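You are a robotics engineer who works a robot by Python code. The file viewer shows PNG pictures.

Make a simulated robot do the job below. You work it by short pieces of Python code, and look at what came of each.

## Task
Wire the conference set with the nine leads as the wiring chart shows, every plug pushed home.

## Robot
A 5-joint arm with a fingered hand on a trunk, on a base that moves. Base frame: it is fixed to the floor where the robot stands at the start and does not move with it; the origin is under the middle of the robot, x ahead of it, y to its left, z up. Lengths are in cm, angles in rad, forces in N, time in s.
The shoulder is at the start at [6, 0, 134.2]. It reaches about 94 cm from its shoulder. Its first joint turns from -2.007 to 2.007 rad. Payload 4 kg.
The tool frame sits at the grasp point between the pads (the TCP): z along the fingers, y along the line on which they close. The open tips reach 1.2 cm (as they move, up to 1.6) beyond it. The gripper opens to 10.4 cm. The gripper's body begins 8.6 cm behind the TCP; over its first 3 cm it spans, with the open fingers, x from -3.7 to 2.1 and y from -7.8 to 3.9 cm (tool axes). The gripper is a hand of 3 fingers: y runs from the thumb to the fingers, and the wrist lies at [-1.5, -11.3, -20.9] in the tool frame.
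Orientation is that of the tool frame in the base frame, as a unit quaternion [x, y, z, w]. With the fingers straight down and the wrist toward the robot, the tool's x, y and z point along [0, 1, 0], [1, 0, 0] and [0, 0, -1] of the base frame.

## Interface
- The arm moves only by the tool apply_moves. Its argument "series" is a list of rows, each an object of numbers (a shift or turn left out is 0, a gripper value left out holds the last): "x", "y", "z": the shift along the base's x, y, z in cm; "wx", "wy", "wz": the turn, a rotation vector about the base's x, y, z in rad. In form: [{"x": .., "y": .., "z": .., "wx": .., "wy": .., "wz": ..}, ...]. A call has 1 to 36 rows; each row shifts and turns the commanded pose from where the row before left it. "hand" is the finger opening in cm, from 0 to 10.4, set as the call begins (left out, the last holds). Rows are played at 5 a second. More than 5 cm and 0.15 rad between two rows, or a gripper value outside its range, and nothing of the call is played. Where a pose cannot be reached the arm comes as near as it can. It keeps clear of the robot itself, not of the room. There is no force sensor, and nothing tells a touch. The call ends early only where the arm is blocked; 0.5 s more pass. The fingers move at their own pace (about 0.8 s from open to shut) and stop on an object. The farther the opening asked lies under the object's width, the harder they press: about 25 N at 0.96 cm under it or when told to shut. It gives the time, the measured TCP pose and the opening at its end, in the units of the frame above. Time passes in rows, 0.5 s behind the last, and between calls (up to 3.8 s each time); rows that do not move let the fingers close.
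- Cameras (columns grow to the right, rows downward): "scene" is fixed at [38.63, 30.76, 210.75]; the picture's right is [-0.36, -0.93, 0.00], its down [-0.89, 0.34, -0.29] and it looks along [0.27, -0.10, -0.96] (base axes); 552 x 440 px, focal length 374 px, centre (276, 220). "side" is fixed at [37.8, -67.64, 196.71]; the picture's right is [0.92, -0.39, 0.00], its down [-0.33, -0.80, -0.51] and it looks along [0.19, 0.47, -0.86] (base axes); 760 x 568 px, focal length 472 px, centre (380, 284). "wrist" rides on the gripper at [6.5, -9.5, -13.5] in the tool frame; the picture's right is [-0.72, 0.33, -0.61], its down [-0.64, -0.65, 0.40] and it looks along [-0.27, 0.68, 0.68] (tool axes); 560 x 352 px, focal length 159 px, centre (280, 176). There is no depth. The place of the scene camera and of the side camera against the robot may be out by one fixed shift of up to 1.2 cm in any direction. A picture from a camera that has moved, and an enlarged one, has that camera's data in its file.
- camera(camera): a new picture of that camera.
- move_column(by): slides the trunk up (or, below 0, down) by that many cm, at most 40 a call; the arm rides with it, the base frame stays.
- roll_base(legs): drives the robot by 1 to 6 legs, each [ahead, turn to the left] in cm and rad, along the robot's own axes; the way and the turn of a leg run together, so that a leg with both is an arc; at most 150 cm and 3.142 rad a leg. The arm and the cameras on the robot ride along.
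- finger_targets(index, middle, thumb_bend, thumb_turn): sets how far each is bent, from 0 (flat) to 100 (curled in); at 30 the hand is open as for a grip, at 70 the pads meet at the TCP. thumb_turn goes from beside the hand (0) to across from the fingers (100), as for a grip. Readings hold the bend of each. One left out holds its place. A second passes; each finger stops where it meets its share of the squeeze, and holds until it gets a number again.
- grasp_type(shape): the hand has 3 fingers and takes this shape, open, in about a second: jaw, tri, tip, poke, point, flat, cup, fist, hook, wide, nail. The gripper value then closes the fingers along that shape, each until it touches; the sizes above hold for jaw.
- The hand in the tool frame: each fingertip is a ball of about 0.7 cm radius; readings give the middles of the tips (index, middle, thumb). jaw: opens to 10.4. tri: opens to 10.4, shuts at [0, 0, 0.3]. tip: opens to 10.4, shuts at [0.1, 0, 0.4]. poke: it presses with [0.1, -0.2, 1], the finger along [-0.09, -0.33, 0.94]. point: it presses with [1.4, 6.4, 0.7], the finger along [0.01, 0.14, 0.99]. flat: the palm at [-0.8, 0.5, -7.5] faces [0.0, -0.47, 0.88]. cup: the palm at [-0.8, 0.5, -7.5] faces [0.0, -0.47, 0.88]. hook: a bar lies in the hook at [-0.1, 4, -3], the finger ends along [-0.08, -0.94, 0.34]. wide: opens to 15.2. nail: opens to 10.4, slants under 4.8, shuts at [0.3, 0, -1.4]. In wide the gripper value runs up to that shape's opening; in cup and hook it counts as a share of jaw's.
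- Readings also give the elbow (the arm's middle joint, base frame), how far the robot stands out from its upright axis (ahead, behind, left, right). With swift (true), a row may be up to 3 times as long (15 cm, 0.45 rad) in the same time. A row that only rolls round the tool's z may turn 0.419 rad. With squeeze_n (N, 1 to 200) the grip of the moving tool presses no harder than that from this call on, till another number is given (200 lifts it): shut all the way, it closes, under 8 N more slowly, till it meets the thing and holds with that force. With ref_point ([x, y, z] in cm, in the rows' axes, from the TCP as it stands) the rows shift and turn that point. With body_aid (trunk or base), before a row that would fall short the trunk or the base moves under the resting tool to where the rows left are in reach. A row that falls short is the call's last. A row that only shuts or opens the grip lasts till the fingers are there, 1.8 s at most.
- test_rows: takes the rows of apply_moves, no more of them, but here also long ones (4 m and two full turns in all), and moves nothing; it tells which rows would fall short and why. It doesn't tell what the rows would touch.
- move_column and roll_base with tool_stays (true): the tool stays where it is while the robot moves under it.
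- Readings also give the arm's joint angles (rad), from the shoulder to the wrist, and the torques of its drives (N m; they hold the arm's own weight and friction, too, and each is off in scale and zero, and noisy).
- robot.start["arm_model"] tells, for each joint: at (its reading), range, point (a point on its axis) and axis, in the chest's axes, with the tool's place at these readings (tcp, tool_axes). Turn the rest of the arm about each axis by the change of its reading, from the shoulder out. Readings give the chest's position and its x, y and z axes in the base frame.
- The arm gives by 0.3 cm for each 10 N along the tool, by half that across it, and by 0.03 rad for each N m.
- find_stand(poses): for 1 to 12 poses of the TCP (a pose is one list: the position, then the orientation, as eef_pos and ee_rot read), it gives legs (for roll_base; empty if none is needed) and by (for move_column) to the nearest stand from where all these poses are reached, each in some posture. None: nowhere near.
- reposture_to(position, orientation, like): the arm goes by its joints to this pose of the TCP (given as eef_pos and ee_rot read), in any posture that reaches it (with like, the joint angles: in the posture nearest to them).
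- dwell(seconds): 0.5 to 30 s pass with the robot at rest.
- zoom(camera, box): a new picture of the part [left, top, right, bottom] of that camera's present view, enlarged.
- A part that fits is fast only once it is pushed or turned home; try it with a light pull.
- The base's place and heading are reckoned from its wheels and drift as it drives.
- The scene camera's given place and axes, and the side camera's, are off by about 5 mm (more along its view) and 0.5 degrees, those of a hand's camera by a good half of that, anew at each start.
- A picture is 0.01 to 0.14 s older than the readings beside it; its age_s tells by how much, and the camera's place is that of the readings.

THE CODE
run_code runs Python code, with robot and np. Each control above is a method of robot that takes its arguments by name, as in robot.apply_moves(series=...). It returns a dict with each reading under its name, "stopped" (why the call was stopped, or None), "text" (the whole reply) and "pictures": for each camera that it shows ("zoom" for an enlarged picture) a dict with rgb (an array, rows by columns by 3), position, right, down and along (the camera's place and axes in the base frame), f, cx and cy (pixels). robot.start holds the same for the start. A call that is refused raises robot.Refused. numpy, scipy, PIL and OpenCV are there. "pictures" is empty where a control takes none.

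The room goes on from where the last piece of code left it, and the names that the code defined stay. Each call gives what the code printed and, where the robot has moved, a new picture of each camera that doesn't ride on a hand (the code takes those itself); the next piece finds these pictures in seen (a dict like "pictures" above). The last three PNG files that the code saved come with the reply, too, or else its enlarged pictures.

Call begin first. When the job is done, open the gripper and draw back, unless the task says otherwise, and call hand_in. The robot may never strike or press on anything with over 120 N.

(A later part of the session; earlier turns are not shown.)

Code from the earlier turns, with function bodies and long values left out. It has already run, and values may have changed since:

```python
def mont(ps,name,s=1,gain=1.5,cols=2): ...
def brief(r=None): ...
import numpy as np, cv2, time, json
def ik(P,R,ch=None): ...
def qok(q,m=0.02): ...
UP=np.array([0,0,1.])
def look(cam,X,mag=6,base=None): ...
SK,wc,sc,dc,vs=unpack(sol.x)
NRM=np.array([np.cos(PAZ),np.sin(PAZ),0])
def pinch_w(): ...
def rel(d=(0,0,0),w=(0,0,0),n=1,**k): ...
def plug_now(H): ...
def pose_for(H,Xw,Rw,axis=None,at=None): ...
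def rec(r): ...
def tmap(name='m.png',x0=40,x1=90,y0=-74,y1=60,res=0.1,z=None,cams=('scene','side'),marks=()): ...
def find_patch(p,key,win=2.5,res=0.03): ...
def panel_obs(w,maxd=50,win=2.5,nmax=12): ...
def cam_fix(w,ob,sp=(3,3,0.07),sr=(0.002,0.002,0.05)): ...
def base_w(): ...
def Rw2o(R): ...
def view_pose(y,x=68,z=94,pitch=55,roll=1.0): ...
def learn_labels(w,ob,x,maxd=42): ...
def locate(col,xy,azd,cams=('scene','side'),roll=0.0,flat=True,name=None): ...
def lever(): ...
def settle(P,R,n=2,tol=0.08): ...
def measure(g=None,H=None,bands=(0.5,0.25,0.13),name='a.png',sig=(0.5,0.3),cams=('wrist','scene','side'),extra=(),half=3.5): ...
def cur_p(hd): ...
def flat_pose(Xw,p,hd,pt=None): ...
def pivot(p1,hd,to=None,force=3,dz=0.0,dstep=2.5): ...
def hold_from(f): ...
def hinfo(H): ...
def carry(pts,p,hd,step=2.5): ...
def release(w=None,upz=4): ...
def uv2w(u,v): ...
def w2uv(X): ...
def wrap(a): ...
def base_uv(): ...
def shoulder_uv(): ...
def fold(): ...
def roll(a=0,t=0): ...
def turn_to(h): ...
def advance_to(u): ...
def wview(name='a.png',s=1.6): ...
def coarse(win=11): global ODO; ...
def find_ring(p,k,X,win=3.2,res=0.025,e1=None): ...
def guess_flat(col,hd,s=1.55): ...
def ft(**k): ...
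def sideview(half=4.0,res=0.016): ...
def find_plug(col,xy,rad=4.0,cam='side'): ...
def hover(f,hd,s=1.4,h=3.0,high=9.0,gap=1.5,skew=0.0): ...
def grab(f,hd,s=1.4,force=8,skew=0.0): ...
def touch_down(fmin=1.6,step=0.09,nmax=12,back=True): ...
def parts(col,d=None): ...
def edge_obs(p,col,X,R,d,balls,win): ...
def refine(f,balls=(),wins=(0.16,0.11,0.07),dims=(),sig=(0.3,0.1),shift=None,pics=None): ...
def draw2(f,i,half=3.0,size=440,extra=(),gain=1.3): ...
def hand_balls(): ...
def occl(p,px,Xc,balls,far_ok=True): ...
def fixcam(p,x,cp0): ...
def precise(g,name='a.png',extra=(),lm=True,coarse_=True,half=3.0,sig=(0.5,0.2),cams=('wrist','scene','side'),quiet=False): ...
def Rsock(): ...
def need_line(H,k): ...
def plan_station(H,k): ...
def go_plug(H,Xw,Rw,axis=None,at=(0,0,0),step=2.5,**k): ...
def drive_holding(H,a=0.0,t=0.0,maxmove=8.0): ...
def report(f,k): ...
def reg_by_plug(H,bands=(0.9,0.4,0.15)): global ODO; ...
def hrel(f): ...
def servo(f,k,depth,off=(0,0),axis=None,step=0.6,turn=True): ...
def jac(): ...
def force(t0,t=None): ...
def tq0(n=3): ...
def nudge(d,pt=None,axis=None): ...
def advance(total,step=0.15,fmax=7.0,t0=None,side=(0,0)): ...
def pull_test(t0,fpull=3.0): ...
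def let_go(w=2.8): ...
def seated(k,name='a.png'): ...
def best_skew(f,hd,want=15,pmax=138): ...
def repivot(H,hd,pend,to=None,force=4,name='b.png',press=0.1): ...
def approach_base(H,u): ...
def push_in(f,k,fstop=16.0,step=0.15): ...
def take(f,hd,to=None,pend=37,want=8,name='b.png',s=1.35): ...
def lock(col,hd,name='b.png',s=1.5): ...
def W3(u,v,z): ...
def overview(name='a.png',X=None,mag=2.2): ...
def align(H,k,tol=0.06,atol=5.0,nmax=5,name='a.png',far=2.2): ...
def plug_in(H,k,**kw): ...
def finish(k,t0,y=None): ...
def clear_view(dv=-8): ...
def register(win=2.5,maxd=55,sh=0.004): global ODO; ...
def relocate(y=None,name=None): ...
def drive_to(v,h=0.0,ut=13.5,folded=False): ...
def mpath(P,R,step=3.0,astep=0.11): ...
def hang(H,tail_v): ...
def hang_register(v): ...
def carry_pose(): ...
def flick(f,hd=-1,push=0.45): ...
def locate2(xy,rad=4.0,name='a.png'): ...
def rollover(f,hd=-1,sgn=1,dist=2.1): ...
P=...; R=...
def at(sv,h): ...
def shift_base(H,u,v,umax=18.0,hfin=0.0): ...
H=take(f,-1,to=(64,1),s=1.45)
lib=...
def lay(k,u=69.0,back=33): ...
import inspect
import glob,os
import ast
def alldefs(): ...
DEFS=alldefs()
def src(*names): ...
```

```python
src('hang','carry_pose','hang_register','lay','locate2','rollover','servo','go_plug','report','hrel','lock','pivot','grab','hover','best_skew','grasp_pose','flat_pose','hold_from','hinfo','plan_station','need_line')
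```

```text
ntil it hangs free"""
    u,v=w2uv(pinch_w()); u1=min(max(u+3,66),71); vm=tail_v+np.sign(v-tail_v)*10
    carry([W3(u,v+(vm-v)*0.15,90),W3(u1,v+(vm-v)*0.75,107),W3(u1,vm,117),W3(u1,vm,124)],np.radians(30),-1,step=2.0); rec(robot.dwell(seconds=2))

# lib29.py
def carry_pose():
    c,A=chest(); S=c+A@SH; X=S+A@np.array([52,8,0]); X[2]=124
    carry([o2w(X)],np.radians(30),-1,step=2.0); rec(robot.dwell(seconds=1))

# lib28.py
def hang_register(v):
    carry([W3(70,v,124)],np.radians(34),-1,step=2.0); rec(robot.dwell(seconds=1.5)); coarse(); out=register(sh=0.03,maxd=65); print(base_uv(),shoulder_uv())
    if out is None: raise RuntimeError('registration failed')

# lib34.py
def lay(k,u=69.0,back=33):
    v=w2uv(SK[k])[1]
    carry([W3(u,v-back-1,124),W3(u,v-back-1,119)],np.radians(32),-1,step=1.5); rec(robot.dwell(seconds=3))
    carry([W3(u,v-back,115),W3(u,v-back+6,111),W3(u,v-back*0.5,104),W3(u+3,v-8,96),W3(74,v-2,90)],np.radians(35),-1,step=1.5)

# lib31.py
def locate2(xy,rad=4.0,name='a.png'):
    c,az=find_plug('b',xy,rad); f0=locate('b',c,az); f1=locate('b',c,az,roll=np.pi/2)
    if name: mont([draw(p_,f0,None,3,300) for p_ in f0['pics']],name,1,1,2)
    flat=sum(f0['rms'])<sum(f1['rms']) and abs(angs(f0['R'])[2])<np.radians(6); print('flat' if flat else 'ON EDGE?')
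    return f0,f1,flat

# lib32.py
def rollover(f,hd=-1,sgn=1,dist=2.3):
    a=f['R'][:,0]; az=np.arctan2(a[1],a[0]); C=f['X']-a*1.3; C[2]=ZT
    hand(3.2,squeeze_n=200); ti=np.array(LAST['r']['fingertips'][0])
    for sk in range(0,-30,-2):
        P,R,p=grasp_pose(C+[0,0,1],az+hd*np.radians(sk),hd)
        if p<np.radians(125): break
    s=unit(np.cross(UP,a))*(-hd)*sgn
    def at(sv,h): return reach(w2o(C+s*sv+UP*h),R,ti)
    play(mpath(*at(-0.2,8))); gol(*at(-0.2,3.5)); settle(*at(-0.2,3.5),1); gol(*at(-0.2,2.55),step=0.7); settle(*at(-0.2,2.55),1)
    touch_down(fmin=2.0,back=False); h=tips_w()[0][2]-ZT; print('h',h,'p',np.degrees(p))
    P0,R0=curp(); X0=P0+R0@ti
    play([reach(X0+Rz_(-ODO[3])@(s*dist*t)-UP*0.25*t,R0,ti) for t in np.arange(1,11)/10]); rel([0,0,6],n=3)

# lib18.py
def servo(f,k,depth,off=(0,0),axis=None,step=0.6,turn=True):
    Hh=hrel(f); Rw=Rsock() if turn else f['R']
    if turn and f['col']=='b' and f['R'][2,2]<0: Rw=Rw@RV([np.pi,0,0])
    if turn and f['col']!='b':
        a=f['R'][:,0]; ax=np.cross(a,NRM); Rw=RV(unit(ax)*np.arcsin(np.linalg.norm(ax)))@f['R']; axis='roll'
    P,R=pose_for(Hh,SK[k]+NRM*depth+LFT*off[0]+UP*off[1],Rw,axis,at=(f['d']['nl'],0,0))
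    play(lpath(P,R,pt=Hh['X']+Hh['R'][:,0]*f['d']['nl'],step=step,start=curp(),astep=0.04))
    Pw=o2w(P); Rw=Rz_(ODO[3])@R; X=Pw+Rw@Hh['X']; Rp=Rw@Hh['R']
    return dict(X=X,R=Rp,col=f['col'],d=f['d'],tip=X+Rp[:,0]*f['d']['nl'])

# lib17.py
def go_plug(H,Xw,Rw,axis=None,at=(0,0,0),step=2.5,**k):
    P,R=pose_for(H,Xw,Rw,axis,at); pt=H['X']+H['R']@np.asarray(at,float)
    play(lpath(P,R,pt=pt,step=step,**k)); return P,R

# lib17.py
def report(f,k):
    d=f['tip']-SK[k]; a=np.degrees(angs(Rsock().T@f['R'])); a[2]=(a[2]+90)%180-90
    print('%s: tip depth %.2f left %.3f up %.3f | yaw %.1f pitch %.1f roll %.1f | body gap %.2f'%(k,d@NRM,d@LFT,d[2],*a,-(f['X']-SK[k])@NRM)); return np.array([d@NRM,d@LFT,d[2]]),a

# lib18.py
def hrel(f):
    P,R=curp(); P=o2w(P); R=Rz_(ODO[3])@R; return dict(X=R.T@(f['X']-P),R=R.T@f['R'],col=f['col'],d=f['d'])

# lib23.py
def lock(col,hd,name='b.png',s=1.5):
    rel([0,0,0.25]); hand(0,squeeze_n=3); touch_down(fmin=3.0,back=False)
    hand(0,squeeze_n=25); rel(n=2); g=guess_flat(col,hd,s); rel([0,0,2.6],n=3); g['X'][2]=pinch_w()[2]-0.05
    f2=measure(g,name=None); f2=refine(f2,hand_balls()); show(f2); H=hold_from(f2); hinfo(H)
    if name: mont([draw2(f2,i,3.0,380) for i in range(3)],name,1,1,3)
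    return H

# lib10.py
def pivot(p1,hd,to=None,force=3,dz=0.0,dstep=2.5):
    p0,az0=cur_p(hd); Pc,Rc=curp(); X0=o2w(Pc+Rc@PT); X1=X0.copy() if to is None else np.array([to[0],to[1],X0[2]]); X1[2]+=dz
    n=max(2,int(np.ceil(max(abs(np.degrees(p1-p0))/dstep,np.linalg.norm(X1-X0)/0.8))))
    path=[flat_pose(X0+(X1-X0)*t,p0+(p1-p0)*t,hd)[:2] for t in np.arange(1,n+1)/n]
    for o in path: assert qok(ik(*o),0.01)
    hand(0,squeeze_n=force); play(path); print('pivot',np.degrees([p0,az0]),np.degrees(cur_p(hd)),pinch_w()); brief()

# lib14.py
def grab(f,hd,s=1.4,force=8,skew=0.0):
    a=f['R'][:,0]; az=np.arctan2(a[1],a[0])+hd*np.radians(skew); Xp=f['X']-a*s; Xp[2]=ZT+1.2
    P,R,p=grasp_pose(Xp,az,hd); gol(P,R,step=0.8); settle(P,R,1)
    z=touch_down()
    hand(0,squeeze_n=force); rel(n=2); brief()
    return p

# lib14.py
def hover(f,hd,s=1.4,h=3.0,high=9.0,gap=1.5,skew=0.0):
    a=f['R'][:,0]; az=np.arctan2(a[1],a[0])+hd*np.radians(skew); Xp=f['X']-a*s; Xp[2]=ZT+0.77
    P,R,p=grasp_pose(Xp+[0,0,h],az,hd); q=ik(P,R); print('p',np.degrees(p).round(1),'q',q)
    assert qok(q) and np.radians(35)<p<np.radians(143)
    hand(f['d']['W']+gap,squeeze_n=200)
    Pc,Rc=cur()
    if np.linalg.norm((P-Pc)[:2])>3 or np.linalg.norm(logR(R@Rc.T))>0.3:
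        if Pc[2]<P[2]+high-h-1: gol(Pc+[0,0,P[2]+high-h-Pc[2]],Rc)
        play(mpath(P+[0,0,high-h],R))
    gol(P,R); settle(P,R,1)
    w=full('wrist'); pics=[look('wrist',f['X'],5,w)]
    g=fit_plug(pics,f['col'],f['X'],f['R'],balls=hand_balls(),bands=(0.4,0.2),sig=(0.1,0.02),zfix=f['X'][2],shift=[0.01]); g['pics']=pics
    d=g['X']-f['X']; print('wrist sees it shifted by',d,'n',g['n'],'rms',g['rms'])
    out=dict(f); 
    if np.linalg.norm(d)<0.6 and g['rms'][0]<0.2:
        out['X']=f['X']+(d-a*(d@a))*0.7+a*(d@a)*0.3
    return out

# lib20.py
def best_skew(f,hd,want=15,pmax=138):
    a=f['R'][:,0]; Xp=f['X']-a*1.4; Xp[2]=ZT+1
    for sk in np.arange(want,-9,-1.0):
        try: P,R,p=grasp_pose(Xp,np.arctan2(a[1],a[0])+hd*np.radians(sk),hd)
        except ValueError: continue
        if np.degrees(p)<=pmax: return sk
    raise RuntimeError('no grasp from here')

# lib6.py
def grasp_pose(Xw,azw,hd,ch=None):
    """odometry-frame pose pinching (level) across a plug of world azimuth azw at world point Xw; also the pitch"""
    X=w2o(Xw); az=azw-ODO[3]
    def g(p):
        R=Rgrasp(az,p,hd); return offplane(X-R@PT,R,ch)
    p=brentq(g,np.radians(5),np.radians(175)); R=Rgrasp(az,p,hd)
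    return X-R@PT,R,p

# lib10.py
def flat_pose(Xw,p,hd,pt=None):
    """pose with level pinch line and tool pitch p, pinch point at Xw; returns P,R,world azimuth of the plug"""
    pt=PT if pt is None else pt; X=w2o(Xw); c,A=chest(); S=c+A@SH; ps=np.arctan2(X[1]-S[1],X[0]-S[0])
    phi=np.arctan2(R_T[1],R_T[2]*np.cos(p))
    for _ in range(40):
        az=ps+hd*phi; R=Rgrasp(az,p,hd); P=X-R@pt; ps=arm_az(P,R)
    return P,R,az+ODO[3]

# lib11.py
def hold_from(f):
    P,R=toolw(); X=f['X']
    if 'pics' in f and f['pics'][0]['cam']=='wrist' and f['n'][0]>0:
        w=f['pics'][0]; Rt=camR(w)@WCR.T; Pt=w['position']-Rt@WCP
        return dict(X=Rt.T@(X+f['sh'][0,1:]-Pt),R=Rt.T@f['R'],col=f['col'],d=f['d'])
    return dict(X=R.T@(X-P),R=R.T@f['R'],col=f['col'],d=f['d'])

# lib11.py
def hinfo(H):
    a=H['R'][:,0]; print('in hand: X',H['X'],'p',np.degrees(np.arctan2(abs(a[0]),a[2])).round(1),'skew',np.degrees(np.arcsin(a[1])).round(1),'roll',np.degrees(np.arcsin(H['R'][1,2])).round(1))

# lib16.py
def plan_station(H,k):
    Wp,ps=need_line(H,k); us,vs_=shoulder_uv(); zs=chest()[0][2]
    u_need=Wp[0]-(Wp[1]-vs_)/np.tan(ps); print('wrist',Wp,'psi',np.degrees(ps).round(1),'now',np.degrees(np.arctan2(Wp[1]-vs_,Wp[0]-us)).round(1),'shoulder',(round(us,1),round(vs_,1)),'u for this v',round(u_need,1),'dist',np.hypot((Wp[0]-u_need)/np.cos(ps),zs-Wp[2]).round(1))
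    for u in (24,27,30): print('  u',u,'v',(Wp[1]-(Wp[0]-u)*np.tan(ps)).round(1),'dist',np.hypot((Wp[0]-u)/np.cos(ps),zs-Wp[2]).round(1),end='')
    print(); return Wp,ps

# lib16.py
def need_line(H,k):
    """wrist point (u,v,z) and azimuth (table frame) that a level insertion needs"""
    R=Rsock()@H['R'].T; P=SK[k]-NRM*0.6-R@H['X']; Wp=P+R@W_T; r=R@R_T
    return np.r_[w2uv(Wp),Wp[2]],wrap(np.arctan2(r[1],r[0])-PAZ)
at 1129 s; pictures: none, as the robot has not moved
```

```python
approach_base(H,24)
register(win=2)
ok=plug_in(H,'m3o'); print(ok)
```

```text
base (array([ 23.851, -93.729]), np.float64(-0.00038743488288695005)) shoulder [ 29.851 -93.731]
register 7/7 shift [-0.01  0.07 -0.03] rot [-0.001  0.    -0.   ]
m3o: tip depth -2.04 left -0.111 up 0.116 | yaw -1.1 pitch 1.3 roll 4.0 | body gap 3.34
m3o: tip depth -0.67 left 0.136 up 0.187 | yaw -0.9 pitch 1.0 roll 2.2 | body gap 1.97
m3o: tip depth -0.41 left 0.226 up -0.147 | yaw 3.7 pitch -0.6 roll -7.9 | body gap 1.71
m3o: tip depth -0.31 left 0.043 up 0.107 | yaw -0.1 pitch 0.7 roll 2.0 | body gap 1.61
m3o: tip depth -0.47 left -0.044 up 0.019 | yaw 0.2 pitch -1.1 roll 0.5 | body gap 1.77
rms [0.06 0.45 0.59] n [3, 18, 18]
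in hand: X [-0.934 -0.244  1.823] p 43.2 skew -5.2 roll -3.9
m3o: tip depth -0.47 left -0.044 up 0.019 | yaw 0.2 pitch -1.1 roll 0.5 | body gap 1.77
gap 1.77: 0.15>0.20 F(-1 -1 1) | 0.30>0.34 F(0 1 -1) | 0.45>0.44 F(1 1 -1) | 0.60>0.39 F(2 0 -0) | 0.75>0.64 F(1 -1 2) | 0.90>0.90 F(-2 0 -3) | 1.05>0.86 F(3 -1 0) | 1.30>1.05 F(3 -2 1) | 1.45>1.17 F(5 -2 1) | 1.60>1.20 F(7 -1 0) | 1.75>1.26 F(8 -2 1) | 1.90>1.42 F(11 -1 0) | 2.05>1.75 F(9 -1 1) | 2.20>1.71 F(8 -2 2) | 2.35>1.74 F(11 -1 2) | 2.50>1.76 F(13 1 0) HOME
pull | -0.03 F8.8 | -0.05 F4.2 | -0.07 F2.1 | -0.10 F1.0 | -0.08 F-0.5 | -0.02 F-5.0
re-press 3 6 8 9 5 4 3
b X [ 85.945 -32.449  85.418] az/pitch/roll deg [ 3.6  0.5 -3. ] sd [0.017 0.013 0.025 0.02  0.01  0.006] rms [1.05 0.67 0.83] n [16, 15, 16]
m3o: tip depth 1.24 left 0.006 up 0.031 | yaw 1.7 pitch 0.5 roll -3.0 | body gap 0.06
True
at 1158 s; pictures: scene, side, a.png, b.png
```

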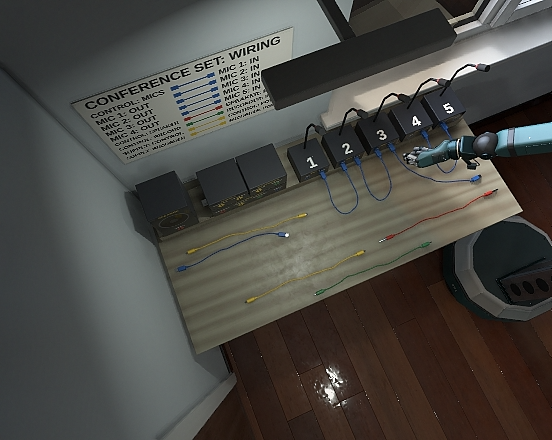

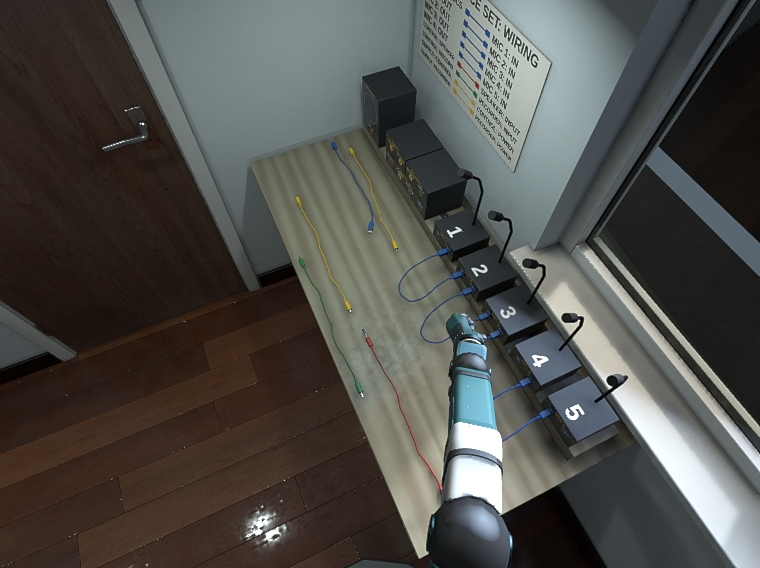

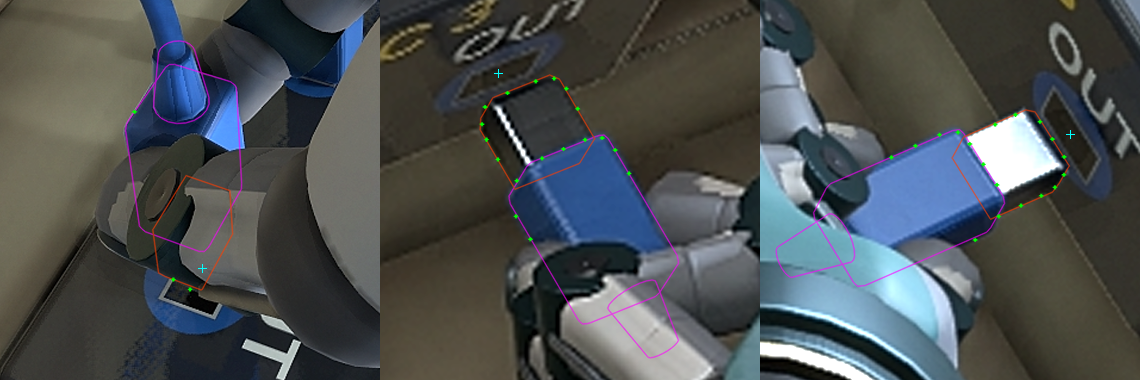

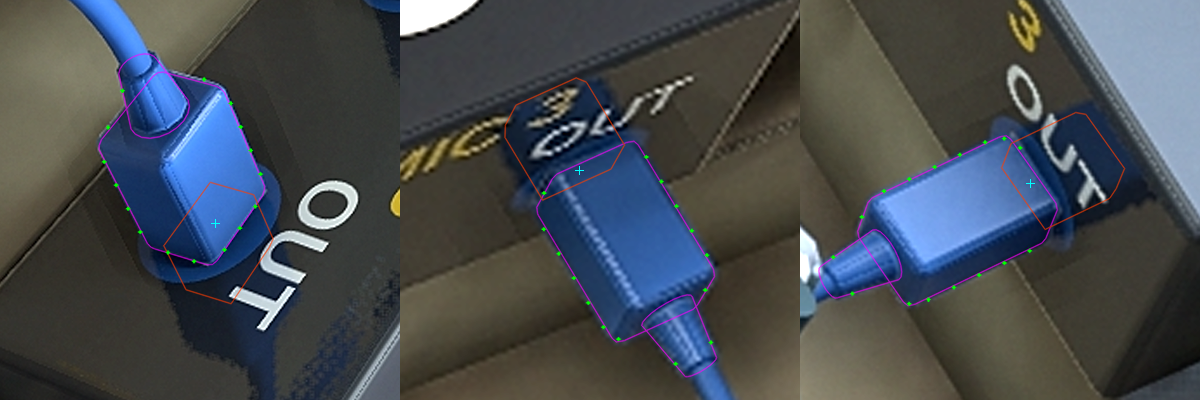

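```python
src('hang','relocate','clear_view','drive_to','fold','roll','turn_to','view_pose','tmap','locate','find_plug','overview')
clear_view(0) if False else None
```

```text
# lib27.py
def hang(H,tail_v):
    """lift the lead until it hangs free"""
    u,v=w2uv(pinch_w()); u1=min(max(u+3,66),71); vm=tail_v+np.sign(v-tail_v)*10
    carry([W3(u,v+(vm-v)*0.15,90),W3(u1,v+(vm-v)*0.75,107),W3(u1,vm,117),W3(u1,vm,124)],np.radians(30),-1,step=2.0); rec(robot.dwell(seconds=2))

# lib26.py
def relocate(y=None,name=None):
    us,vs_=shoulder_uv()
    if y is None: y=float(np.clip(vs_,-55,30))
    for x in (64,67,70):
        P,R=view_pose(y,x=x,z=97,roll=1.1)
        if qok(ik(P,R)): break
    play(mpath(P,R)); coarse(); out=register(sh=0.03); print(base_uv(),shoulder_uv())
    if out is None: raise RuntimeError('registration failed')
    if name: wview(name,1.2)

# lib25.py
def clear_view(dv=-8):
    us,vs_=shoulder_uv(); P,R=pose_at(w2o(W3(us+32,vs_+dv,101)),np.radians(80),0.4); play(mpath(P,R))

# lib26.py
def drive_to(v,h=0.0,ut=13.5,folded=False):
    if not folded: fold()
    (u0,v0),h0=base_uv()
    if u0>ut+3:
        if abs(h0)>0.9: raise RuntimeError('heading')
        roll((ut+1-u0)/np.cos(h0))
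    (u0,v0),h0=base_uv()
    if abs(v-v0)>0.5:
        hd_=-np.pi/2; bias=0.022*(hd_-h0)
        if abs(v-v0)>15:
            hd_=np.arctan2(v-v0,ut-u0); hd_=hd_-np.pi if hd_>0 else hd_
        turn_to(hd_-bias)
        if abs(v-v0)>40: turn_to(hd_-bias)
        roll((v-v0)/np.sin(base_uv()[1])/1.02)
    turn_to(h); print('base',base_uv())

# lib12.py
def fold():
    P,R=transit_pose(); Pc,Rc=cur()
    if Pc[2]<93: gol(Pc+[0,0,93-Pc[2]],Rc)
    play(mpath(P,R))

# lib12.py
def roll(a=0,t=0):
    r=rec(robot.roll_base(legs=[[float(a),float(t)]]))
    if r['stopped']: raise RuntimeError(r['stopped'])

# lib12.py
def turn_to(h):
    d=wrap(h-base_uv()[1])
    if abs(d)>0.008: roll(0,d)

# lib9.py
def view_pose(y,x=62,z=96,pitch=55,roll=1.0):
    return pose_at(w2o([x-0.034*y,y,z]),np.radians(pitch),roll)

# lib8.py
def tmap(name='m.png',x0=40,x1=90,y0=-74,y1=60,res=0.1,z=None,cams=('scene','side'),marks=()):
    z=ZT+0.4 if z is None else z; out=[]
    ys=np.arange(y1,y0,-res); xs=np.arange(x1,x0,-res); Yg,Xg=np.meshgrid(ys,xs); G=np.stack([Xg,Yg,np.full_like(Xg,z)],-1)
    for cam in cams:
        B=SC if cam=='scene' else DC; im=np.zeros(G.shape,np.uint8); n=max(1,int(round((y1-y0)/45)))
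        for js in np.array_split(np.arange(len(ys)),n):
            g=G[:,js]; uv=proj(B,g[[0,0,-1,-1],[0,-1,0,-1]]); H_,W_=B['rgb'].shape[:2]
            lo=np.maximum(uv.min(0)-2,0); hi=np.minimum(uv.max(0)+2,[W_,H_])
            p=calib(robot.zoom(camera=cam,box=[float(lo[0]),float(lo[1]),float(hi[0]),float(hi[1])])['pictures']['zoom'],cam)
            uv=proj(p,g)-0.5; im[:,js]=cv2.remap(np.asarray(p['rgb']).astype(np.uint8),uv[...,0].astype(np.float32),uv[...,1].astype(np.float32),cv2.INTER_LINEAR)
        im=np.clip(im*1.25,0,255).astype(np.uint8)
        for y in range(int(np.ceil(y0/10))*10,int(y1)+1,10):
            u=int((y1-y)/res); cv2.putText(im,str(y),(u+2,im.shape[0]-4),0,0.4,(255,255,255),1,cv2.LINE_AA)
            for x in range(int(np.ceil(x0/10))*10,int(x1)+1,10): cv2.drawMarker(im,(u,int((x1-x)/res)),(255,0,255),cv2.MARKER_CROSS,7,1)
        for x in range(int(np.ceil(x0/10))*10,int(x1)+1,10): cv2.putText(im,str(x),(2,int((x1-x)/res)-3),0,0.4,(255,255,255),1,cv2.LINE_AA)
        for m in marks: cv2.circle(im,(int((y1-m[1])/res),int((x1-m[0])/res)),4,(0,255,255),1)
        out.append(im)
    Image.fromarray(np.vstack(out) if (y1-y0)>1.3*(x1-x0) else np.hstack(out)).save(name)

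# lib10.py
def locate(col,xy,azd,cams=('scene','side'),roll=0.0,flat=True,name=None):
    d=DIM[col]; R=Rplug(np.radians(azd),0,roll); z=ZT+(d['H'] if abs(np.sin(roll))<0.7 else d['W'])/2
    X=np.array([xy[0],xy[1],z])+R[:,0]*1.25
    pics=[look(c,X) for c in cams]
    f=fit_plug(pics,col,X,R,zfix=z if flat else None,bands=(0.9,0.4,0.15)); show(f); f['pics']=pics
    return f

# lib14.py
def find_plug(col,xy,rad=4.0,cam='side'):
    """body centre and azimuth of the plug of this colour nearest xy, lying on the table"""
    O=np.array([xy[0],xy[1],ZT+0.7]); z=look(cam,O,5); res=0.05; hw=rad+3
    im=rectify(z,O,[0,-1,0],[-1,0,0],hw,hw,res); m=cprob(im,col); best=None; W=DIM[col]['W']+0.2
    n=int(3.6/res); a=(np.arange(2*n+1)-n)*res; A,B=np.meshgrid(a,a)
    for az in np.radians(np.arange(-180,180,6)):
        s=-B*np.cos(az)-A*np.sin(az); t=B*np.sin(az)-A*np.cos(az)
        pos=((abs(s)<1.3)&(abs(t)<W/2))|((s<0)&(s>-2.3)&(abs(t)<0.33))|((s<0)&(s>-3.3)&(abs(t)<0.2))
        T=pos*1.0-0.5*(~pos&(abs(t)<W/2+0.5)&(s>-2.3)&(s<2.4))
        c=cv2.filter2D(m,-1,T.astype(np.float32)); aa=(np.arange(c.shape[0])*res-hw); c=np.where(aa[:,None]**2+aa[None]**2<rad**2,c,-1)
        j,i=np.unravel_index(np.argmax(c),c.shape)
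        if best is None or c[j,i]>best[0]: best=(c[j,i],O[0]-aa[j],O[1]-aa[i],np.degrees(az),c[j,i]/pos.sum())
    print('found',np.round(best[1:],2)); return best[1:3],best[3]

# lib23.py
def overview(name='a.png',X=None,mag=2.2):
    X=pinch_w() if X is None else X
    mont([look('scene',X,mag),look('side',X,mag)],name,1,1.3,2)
at 1158 s; pictures: none, as the robot has not moved
```

```python
rel([0,0,6],n=2)
clear_view(-8)
tmap('m.png',y0=-76,y1=-15,res=0.08)
f0,f1,flat=locate2((63,-59),6)
```

```text
found [ 64.15 -59.95 -84.     0.89]
b X [ 64.272 -61.203  78.683] az/pitch/roll deg [-84.1  -0.5   1.5] sd [0.01  0.011 0.022 0.015 0.013 0.004] rms [0.14 0.12] n [989, 2751]
b X [ 64.261 -61.174  78.722] az/pitch/roll deg [-84.5   0.7  77.6] sd [0.01  0.011 0.022 0.013 0.006 0.012] rms [0.19 0.13] n [976, 2743]
flat
at 1166 s; pictures: scene, side, m.png, a.png
```

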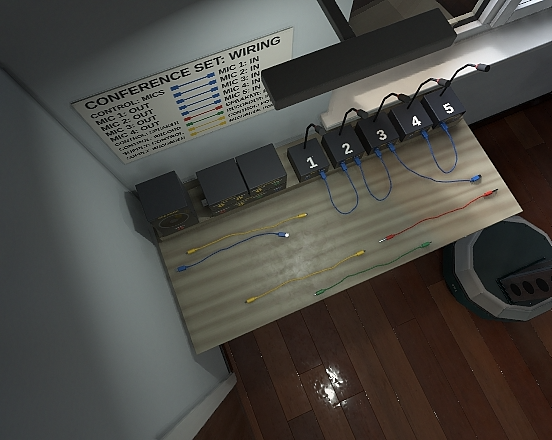

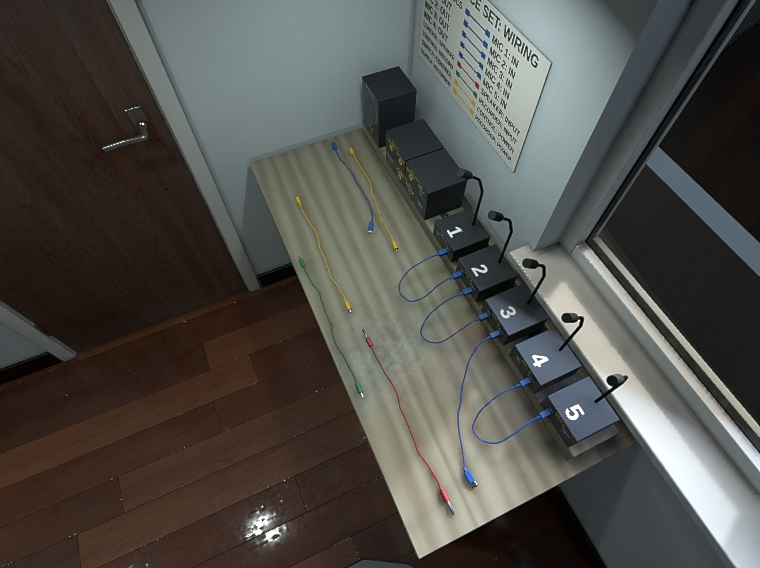

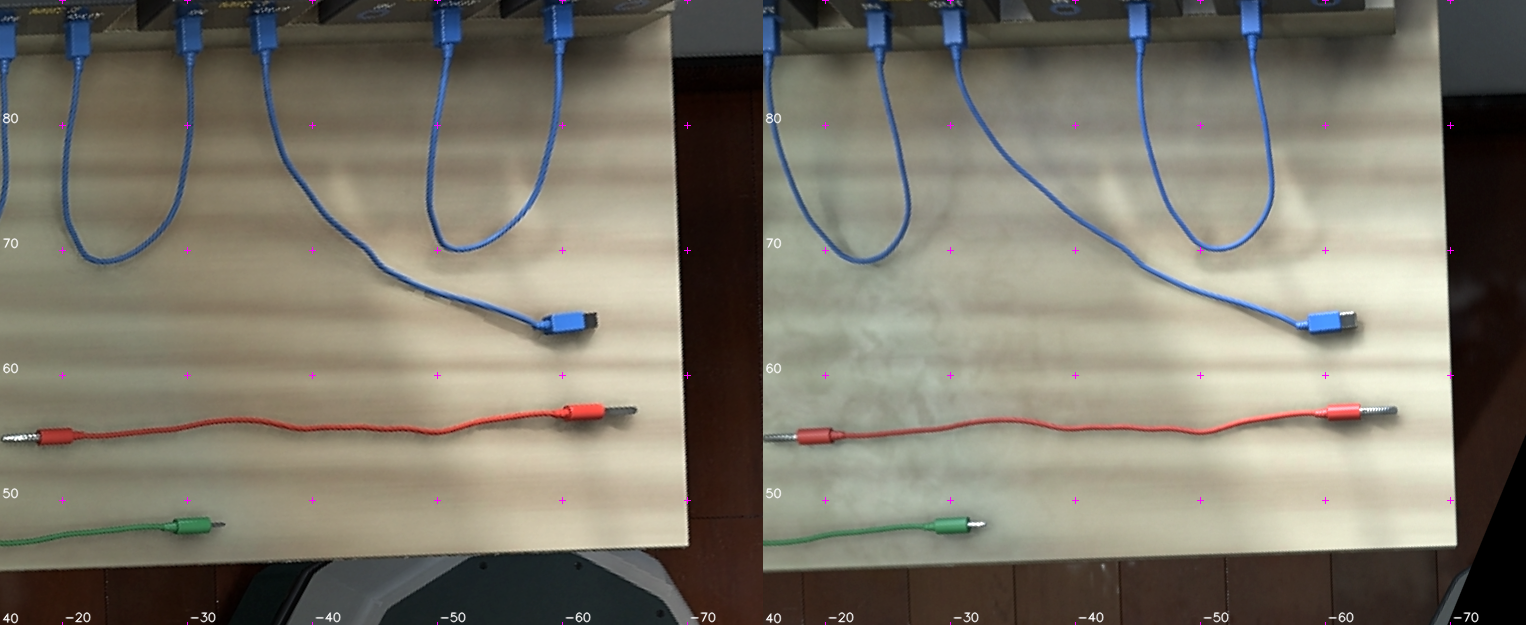

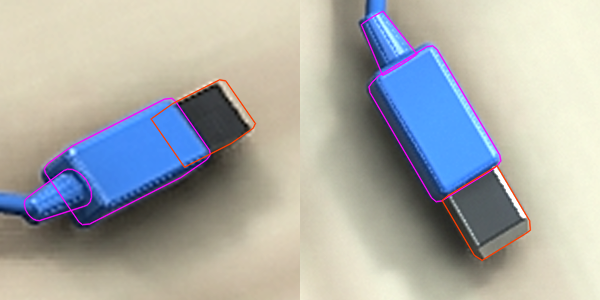

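```python
drive_to(-102.5)
relocate(-50)
clear_view(-8)
f0,f1,flat=locate2((64.2,-60),4)
print(best_skew(f0,-1,8))
```

```text
base (array([  15.031, -102.399]), np.float64(-0.03655687808945807))
2 0.99 [-0.2 -0.3]; 3 0.97 [-0.2 -0.3]; 4 0.98 [-0.2 -0.3]; 5 0.98 [-0.2 -0.3]; coarse 0.0
register 7/7 shift [-0.    0.05 -0.03] rot [-0.001  0.001 -0.   ]
(array([  14.803, -102.599]), np.float64(-0.037198876694112926)) [  20.798 -102.822]
found [ 64.15 -59.95 -84.     0.89]
b X [ 64.275 -61.201  78.684] az/pitch/roll deg [-84.1  -0.5   1.8] sd [0.01  0.012 0.022 0.015 0.014 0.004] rms [0.14 0.13] n [992, 2748]
b X [ 64.264 -61.172  78.721] az/pitch/roll deg [-84.4   0.7  77.9] sd [0.01  0.011 0.022 0.013 0.006 0.012] rms [0.19 0.14] n [972, 2737]
flat
7.0
at 1188 s; pictures: scene, side, a.png
```

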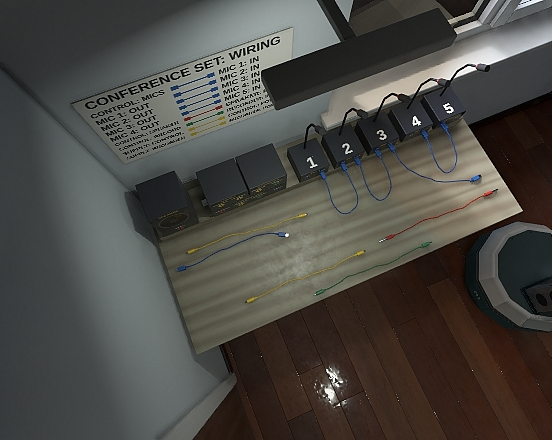

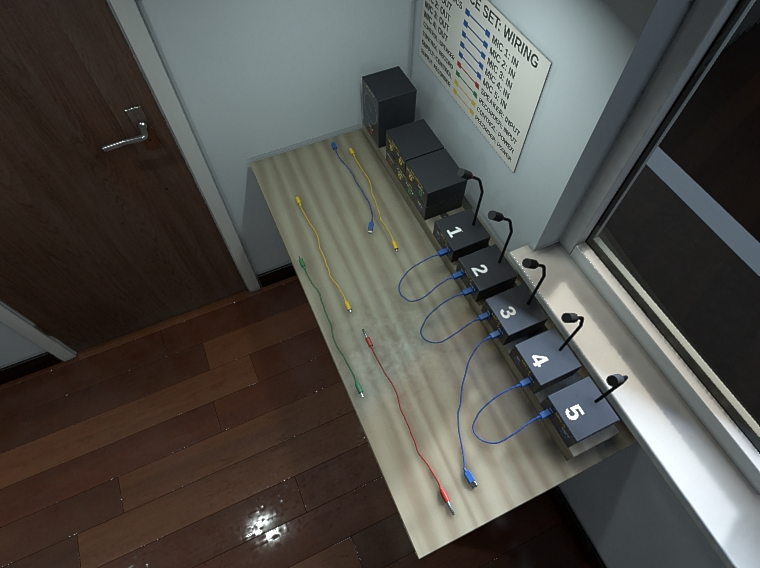

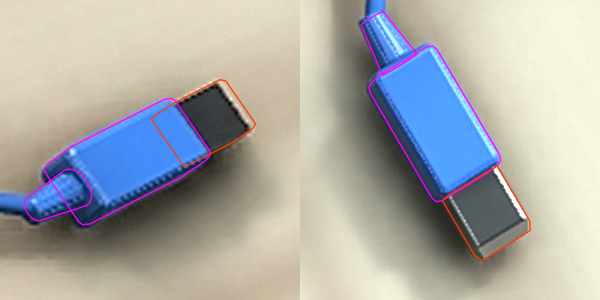

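```python
H=take(f0,-1,to=(65,-50),s=1.5)
plan_station(H,'m4i'); overview()
```

```text
skew 7.0
p 136.4 q [-0.75   0.918  0.     2.069  0.    -0.833  1.051]
wrist sees it shifted by [-0.09   0.082 -0.002] n [1095] rms [0.05]
touch 1.06:0.7 1.08:-0.5 0.90:0.2 0.89:0.6 0.80:1.2 0.78:2.9
t 1202.3 pos [65.82, -60.41, 79.09] w 1.27 bend [64.0, 98.0, 66.0, 100.0] tips [[0.08, 1.39, 0.44], [-0.95, -0.39, -5.46], [0.13, -1.16, 0.34]] stop None
pivot [136.571 -91.037] [37.316 10.936] [ 65.035 -50.041  78.908]
t 1211.7 pos [66.79, -50.49, 79.19] w 1.16 bend [66.0, 97.0, 67.0, 100.0] tips [[0.11, 1.34, 0.27], [-0.91, -0.29, -5.34], [0.08, -1.11, 0.31]] stop None
touch 1.00:-0.3 0.91:-0.6 0.83:-0.2 0.82:1.1 0.79:2.2 0.79:2.5 0.78:5.3
b X [ 66.636 -49.373  81.397] az/pitch/roll deg [ 14.9   6.3 -14.3] sd [0.012 0.011 0.029 0.018 0.015 0.006] rms [0.18 0.32 0.22] n [911, 594, 1295]
b X [ 66.605 -49.389  81.262] az/pitch/roll deg [ 14.7   0.3 -11.5] sd [0.01  0.009 0.021 0.019 0.013 0.006] rms [0.24 0.45 0.76] n [4, 20, 18]
in hand: X [-0.979  0.223  1.698] p 37.7 skew 3.8 roll 11.6
wrist [ 65.949 -56.772  97.263] psi 43.9 now 45.6 shoulder (np.float64(20.8), np.float64(-102.8)) u for this v 18.1 dist 68.1
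  u 24 v -97.2 dist 60.1  u 27 v -94.3 dist 56.1  u 30 v -91.4 dist 52.1
at 1220 s; pictures: scene, side, b.png, a.png
```

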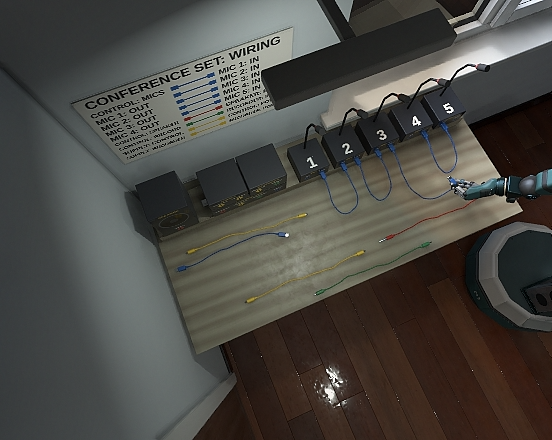

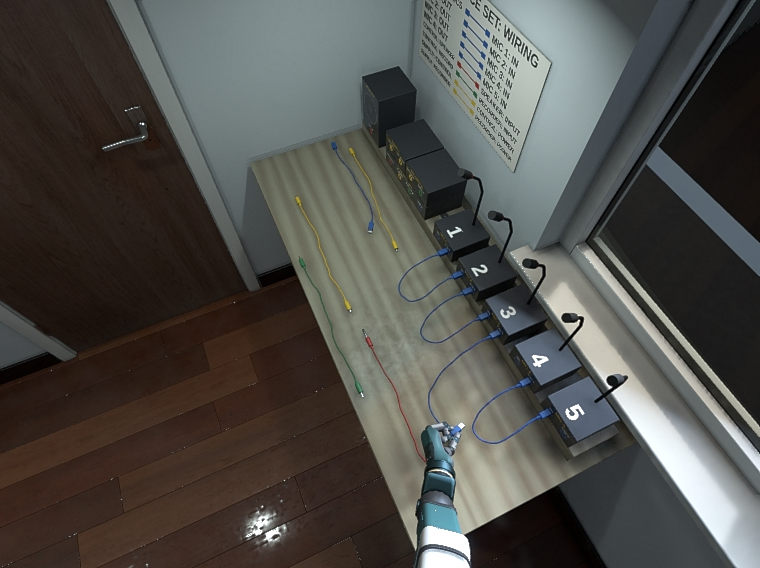

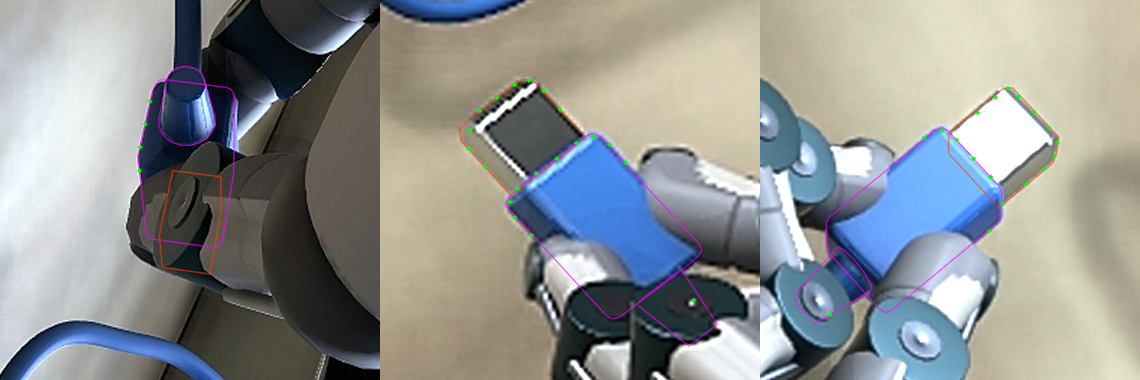

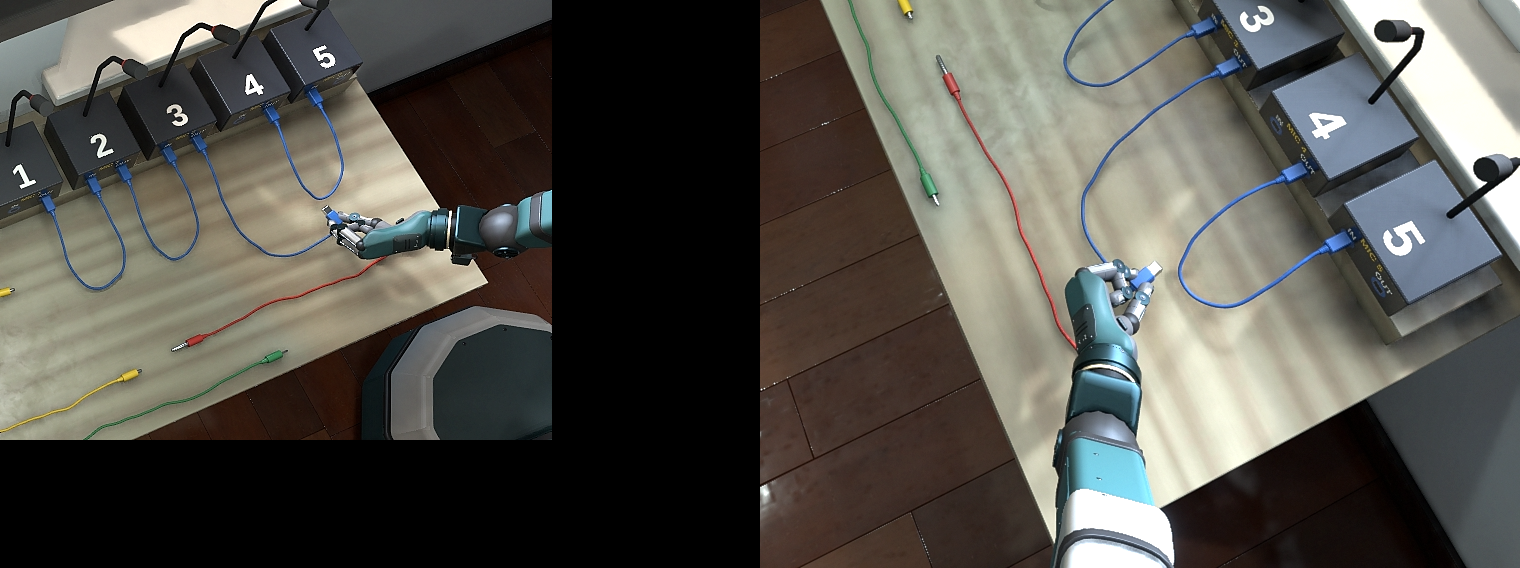

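```python
g=plug_now(H)
go_plug(H,g['X']+[0,1,5],g['R']); 
go_plug(H,SK['m4i']-NRM*9+UP*2.5,Rsock())
register(win=2)
f=precise(plug_now(H),name='a.png'); H=hold_from(f); hinfo(H); plan_station(H,'m4i')
P,R=pose_for(H,SK['m4i']+NRM*0.8,Rsock(),None,(0,0,0)); print(ik(P,R), qok(ik(P,R)))
```

```text
register 7/7 shift [-0.03  0.1  -0.05] rot [-0.     0.001 -0.002]
lm 5 [0.2 0.7 0.2 0.1 0.1] [ 0.004 -0.006 -0.057 -0.     0.     0.   ]
b X [ 77.295 -40.717  89.063] az/pitch/roll deg [15.2 21.2 38.9] sd [0.015 0.014 0.034 0.037 0.017 0.022] rms [0.49 0.38 0.69] n [4, 6, 6]
in hand: X [-1.679  0.811  1.133] p 58.5 skew 16.1 roll -30.1
wrist [ 69.67  -41.19  105.776] psi 4.0 now 51.5 shoulder (np.float64(20.7), np.float64(-102.7)) u for this v -801.8 dist 873.6
  u 24 v -44.4 dist 46.2  u 27 v -44.2 dist 43.3  u 30 v -44.0 dist 40.3
Traceback (most recent call last):
  File "code94", line 6, in <module>
    P,R=pose_for(H,SK['m4i']+NRM*0.8,Rsock(),None,(0,0,0)); print(ik(P,R), qok(ik(P,R)))
                                                                  ~~^^^^^
ValueError: out of reach 78.5
at 1222 s; pictures: scene, side, a.png
```

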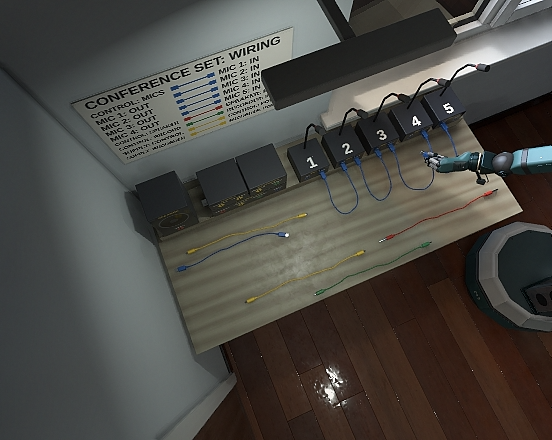

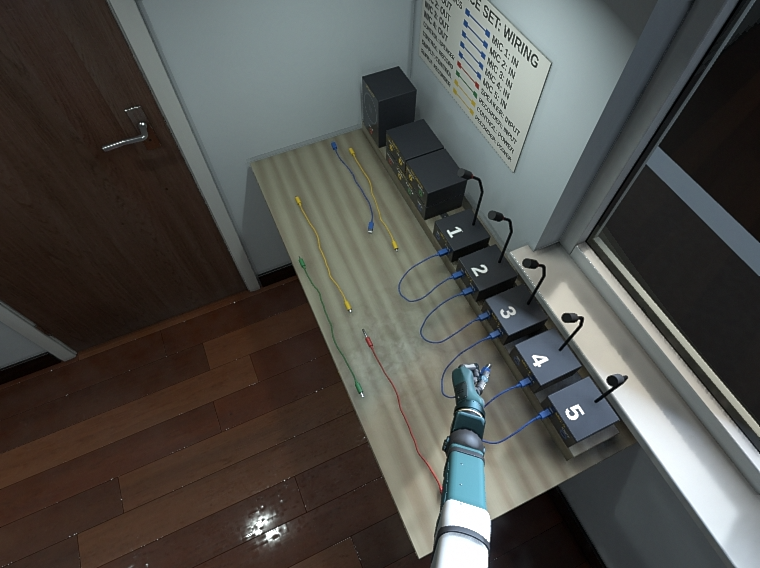

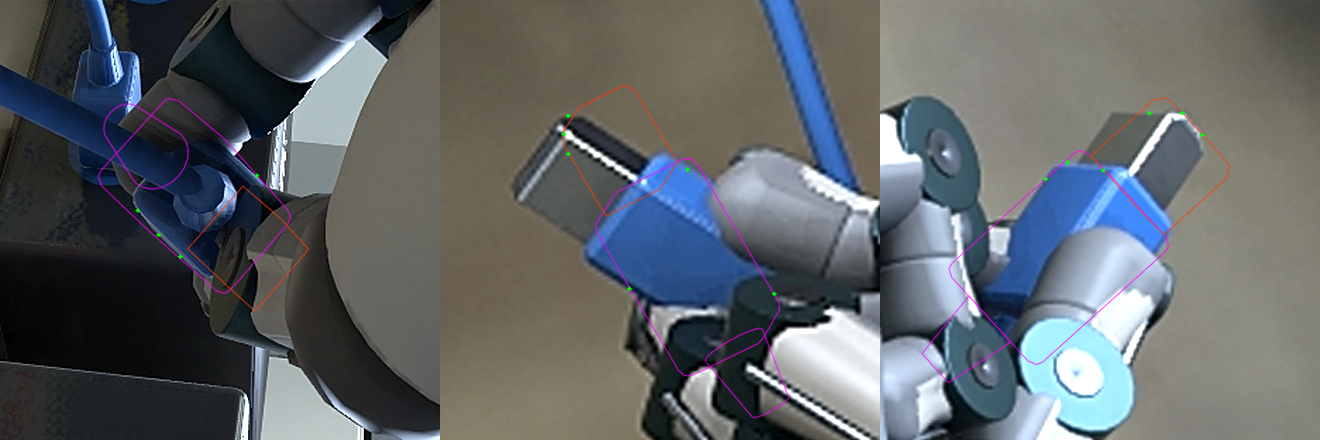

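```python
src('precise','measure','fit_plug','guess_flat','repivot','touch_down')
brief()
Xp=pinch_w()
mont([look('wrist',Xp,3),look('scene',Xp,6),look('side',Xp,6)],'a.png',1,1.3,3)
```

```text
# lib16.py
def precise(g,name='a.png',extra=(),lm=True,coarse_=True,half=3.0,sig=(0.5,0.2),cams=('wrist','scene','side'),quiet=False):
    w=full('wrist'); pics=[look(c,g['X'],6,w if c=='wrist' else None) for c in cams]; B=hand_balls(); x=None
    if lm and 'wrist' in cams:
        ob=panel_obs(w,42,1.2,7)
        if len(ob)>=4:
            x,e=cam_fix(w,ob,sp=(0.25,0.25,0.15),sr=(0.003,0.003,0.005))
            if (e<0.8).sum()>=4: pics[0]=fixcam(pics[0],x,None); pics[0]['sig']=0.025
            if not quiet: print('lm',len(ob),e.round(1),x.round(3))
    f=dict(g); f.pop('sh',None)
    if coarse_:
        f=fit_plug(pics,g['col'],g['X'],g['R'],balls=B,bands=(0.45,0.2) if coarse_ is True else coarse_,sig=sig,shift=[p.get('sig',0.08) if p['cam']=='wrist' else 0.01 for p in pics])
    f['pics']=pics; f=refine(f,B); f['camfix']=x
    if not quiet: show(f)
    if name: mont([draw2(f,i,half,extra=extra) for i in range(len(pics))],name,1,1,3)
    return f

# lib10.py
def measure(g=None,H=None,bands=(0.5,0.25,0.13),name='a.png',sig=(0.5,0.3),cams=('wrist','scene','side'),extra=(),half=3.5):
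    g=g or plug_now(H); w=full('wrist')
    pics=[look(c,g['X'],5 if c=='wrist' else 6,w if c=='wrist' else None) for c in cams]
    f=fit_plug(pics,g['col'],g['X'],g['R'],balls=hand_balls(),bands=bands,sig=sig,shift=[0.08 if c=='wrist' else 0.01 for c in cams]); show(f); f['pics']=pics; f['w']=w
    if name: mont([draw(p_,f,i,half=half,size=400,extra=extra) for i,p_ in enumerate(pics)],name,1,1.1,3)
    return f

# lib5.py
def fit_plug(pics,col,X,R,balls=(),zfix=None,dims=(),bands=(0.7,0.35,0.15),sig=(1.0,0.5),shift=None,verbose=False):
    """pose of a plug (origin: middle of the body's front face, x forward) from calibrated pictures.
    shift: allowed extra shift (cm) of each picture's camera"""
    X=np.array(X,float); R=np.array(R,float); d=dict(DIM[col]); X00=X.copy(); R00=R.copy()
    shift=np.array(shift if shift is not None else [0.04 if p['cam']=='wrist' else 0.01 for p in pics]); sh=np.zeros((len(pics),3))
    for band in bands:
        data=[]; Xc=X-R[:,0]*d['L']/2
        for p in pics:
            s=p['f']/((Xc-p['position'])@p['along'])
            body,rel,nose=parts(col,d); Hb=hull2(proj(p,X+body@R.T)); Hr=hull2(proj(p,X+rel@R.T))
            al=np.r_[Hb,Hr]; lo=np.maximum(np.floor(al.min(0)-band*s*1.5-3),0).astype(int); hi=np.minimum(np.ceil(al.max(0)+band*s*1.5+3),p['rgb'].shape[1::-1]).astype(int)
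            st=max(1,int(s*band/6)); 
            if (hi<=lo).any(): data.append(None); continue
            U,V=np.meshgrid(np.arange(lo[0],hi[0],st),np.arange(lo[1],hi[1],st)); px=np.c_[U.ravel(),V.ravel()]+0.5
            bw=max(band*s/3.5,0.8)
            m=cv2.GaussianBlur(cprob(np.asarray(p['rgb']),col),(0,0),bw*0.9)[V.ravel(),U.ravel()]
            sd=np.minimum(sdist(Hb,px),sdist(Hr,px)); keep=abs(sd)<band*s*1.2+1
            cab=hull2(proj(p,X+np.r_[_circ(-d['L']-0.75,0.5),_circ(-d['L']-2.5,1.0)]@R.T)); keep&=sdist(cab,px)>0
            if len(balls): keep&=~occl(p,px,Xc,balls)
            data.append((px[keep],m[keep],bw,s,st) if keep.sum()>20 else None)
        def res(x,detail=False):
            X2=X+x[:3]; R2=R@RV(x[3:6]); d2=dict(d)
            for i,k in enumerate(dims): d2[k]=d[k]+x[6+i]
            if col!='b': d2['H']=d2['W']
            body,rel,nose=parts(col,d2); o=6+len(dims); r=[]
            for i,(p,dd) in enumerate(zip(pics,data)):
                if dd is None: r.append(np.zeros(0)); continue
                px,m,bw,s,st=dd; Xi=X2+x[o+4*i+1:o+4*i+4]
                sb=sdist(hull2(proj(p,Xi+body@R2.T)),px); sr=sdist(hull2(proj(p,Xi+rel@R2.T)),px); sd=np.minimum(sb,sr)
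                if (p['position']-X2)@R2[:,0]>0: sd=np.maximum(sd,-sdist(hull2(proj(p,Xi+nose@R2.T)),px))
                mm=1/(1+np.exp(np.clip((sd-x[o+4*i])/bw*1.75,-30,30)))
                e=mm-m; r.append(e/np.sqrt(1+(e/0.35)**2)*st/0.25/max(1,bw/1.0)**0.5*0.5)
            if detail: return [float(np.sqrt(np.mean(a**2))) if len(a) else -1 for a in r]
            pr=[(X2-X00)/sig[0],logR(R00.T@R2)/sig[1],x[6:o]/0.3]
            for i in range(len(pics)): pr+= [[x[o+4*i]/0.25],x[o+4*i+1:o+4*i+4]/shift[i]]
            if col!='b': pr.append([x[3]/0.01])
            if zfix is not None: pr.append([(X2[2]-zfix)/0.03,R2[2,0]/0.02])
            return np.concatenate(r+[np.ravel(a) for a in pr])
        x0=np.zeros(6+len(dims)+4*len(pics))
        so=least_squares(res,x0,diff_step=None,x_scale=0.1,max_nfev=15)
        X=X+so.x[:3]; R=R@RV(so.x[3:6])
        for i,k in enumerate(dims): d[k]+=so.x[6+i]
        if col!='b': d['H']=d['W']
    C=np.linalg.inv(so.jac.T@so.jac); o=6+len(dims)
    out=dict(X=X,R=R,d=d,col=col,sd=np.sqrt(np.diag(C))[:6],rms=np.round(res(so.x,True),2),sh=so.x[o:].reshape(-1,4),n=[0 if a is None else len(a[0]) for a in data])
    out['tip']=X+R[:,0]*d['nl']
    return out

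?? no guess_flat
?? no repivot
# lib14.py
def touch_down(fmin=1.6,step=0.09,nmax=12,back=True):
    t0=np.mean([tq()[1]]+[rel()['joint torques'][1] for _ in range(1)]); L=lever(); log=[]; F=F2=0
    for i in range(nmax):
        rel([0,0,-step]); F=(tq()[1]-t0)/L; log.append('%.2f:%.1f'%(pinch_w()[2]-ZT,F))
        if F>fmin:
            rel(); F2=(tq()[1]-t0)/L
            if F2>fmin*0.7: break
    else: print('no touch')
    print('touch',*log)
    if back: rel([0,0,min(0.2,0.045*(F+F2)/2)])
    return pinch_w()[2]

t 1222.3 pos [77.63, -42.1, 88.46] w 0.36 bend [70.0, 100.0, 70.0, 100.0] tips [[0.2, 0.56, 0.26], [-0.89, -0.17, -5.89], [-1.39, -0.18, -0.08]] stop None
at 1222 s; pictures: none, as the robot has not moved
```

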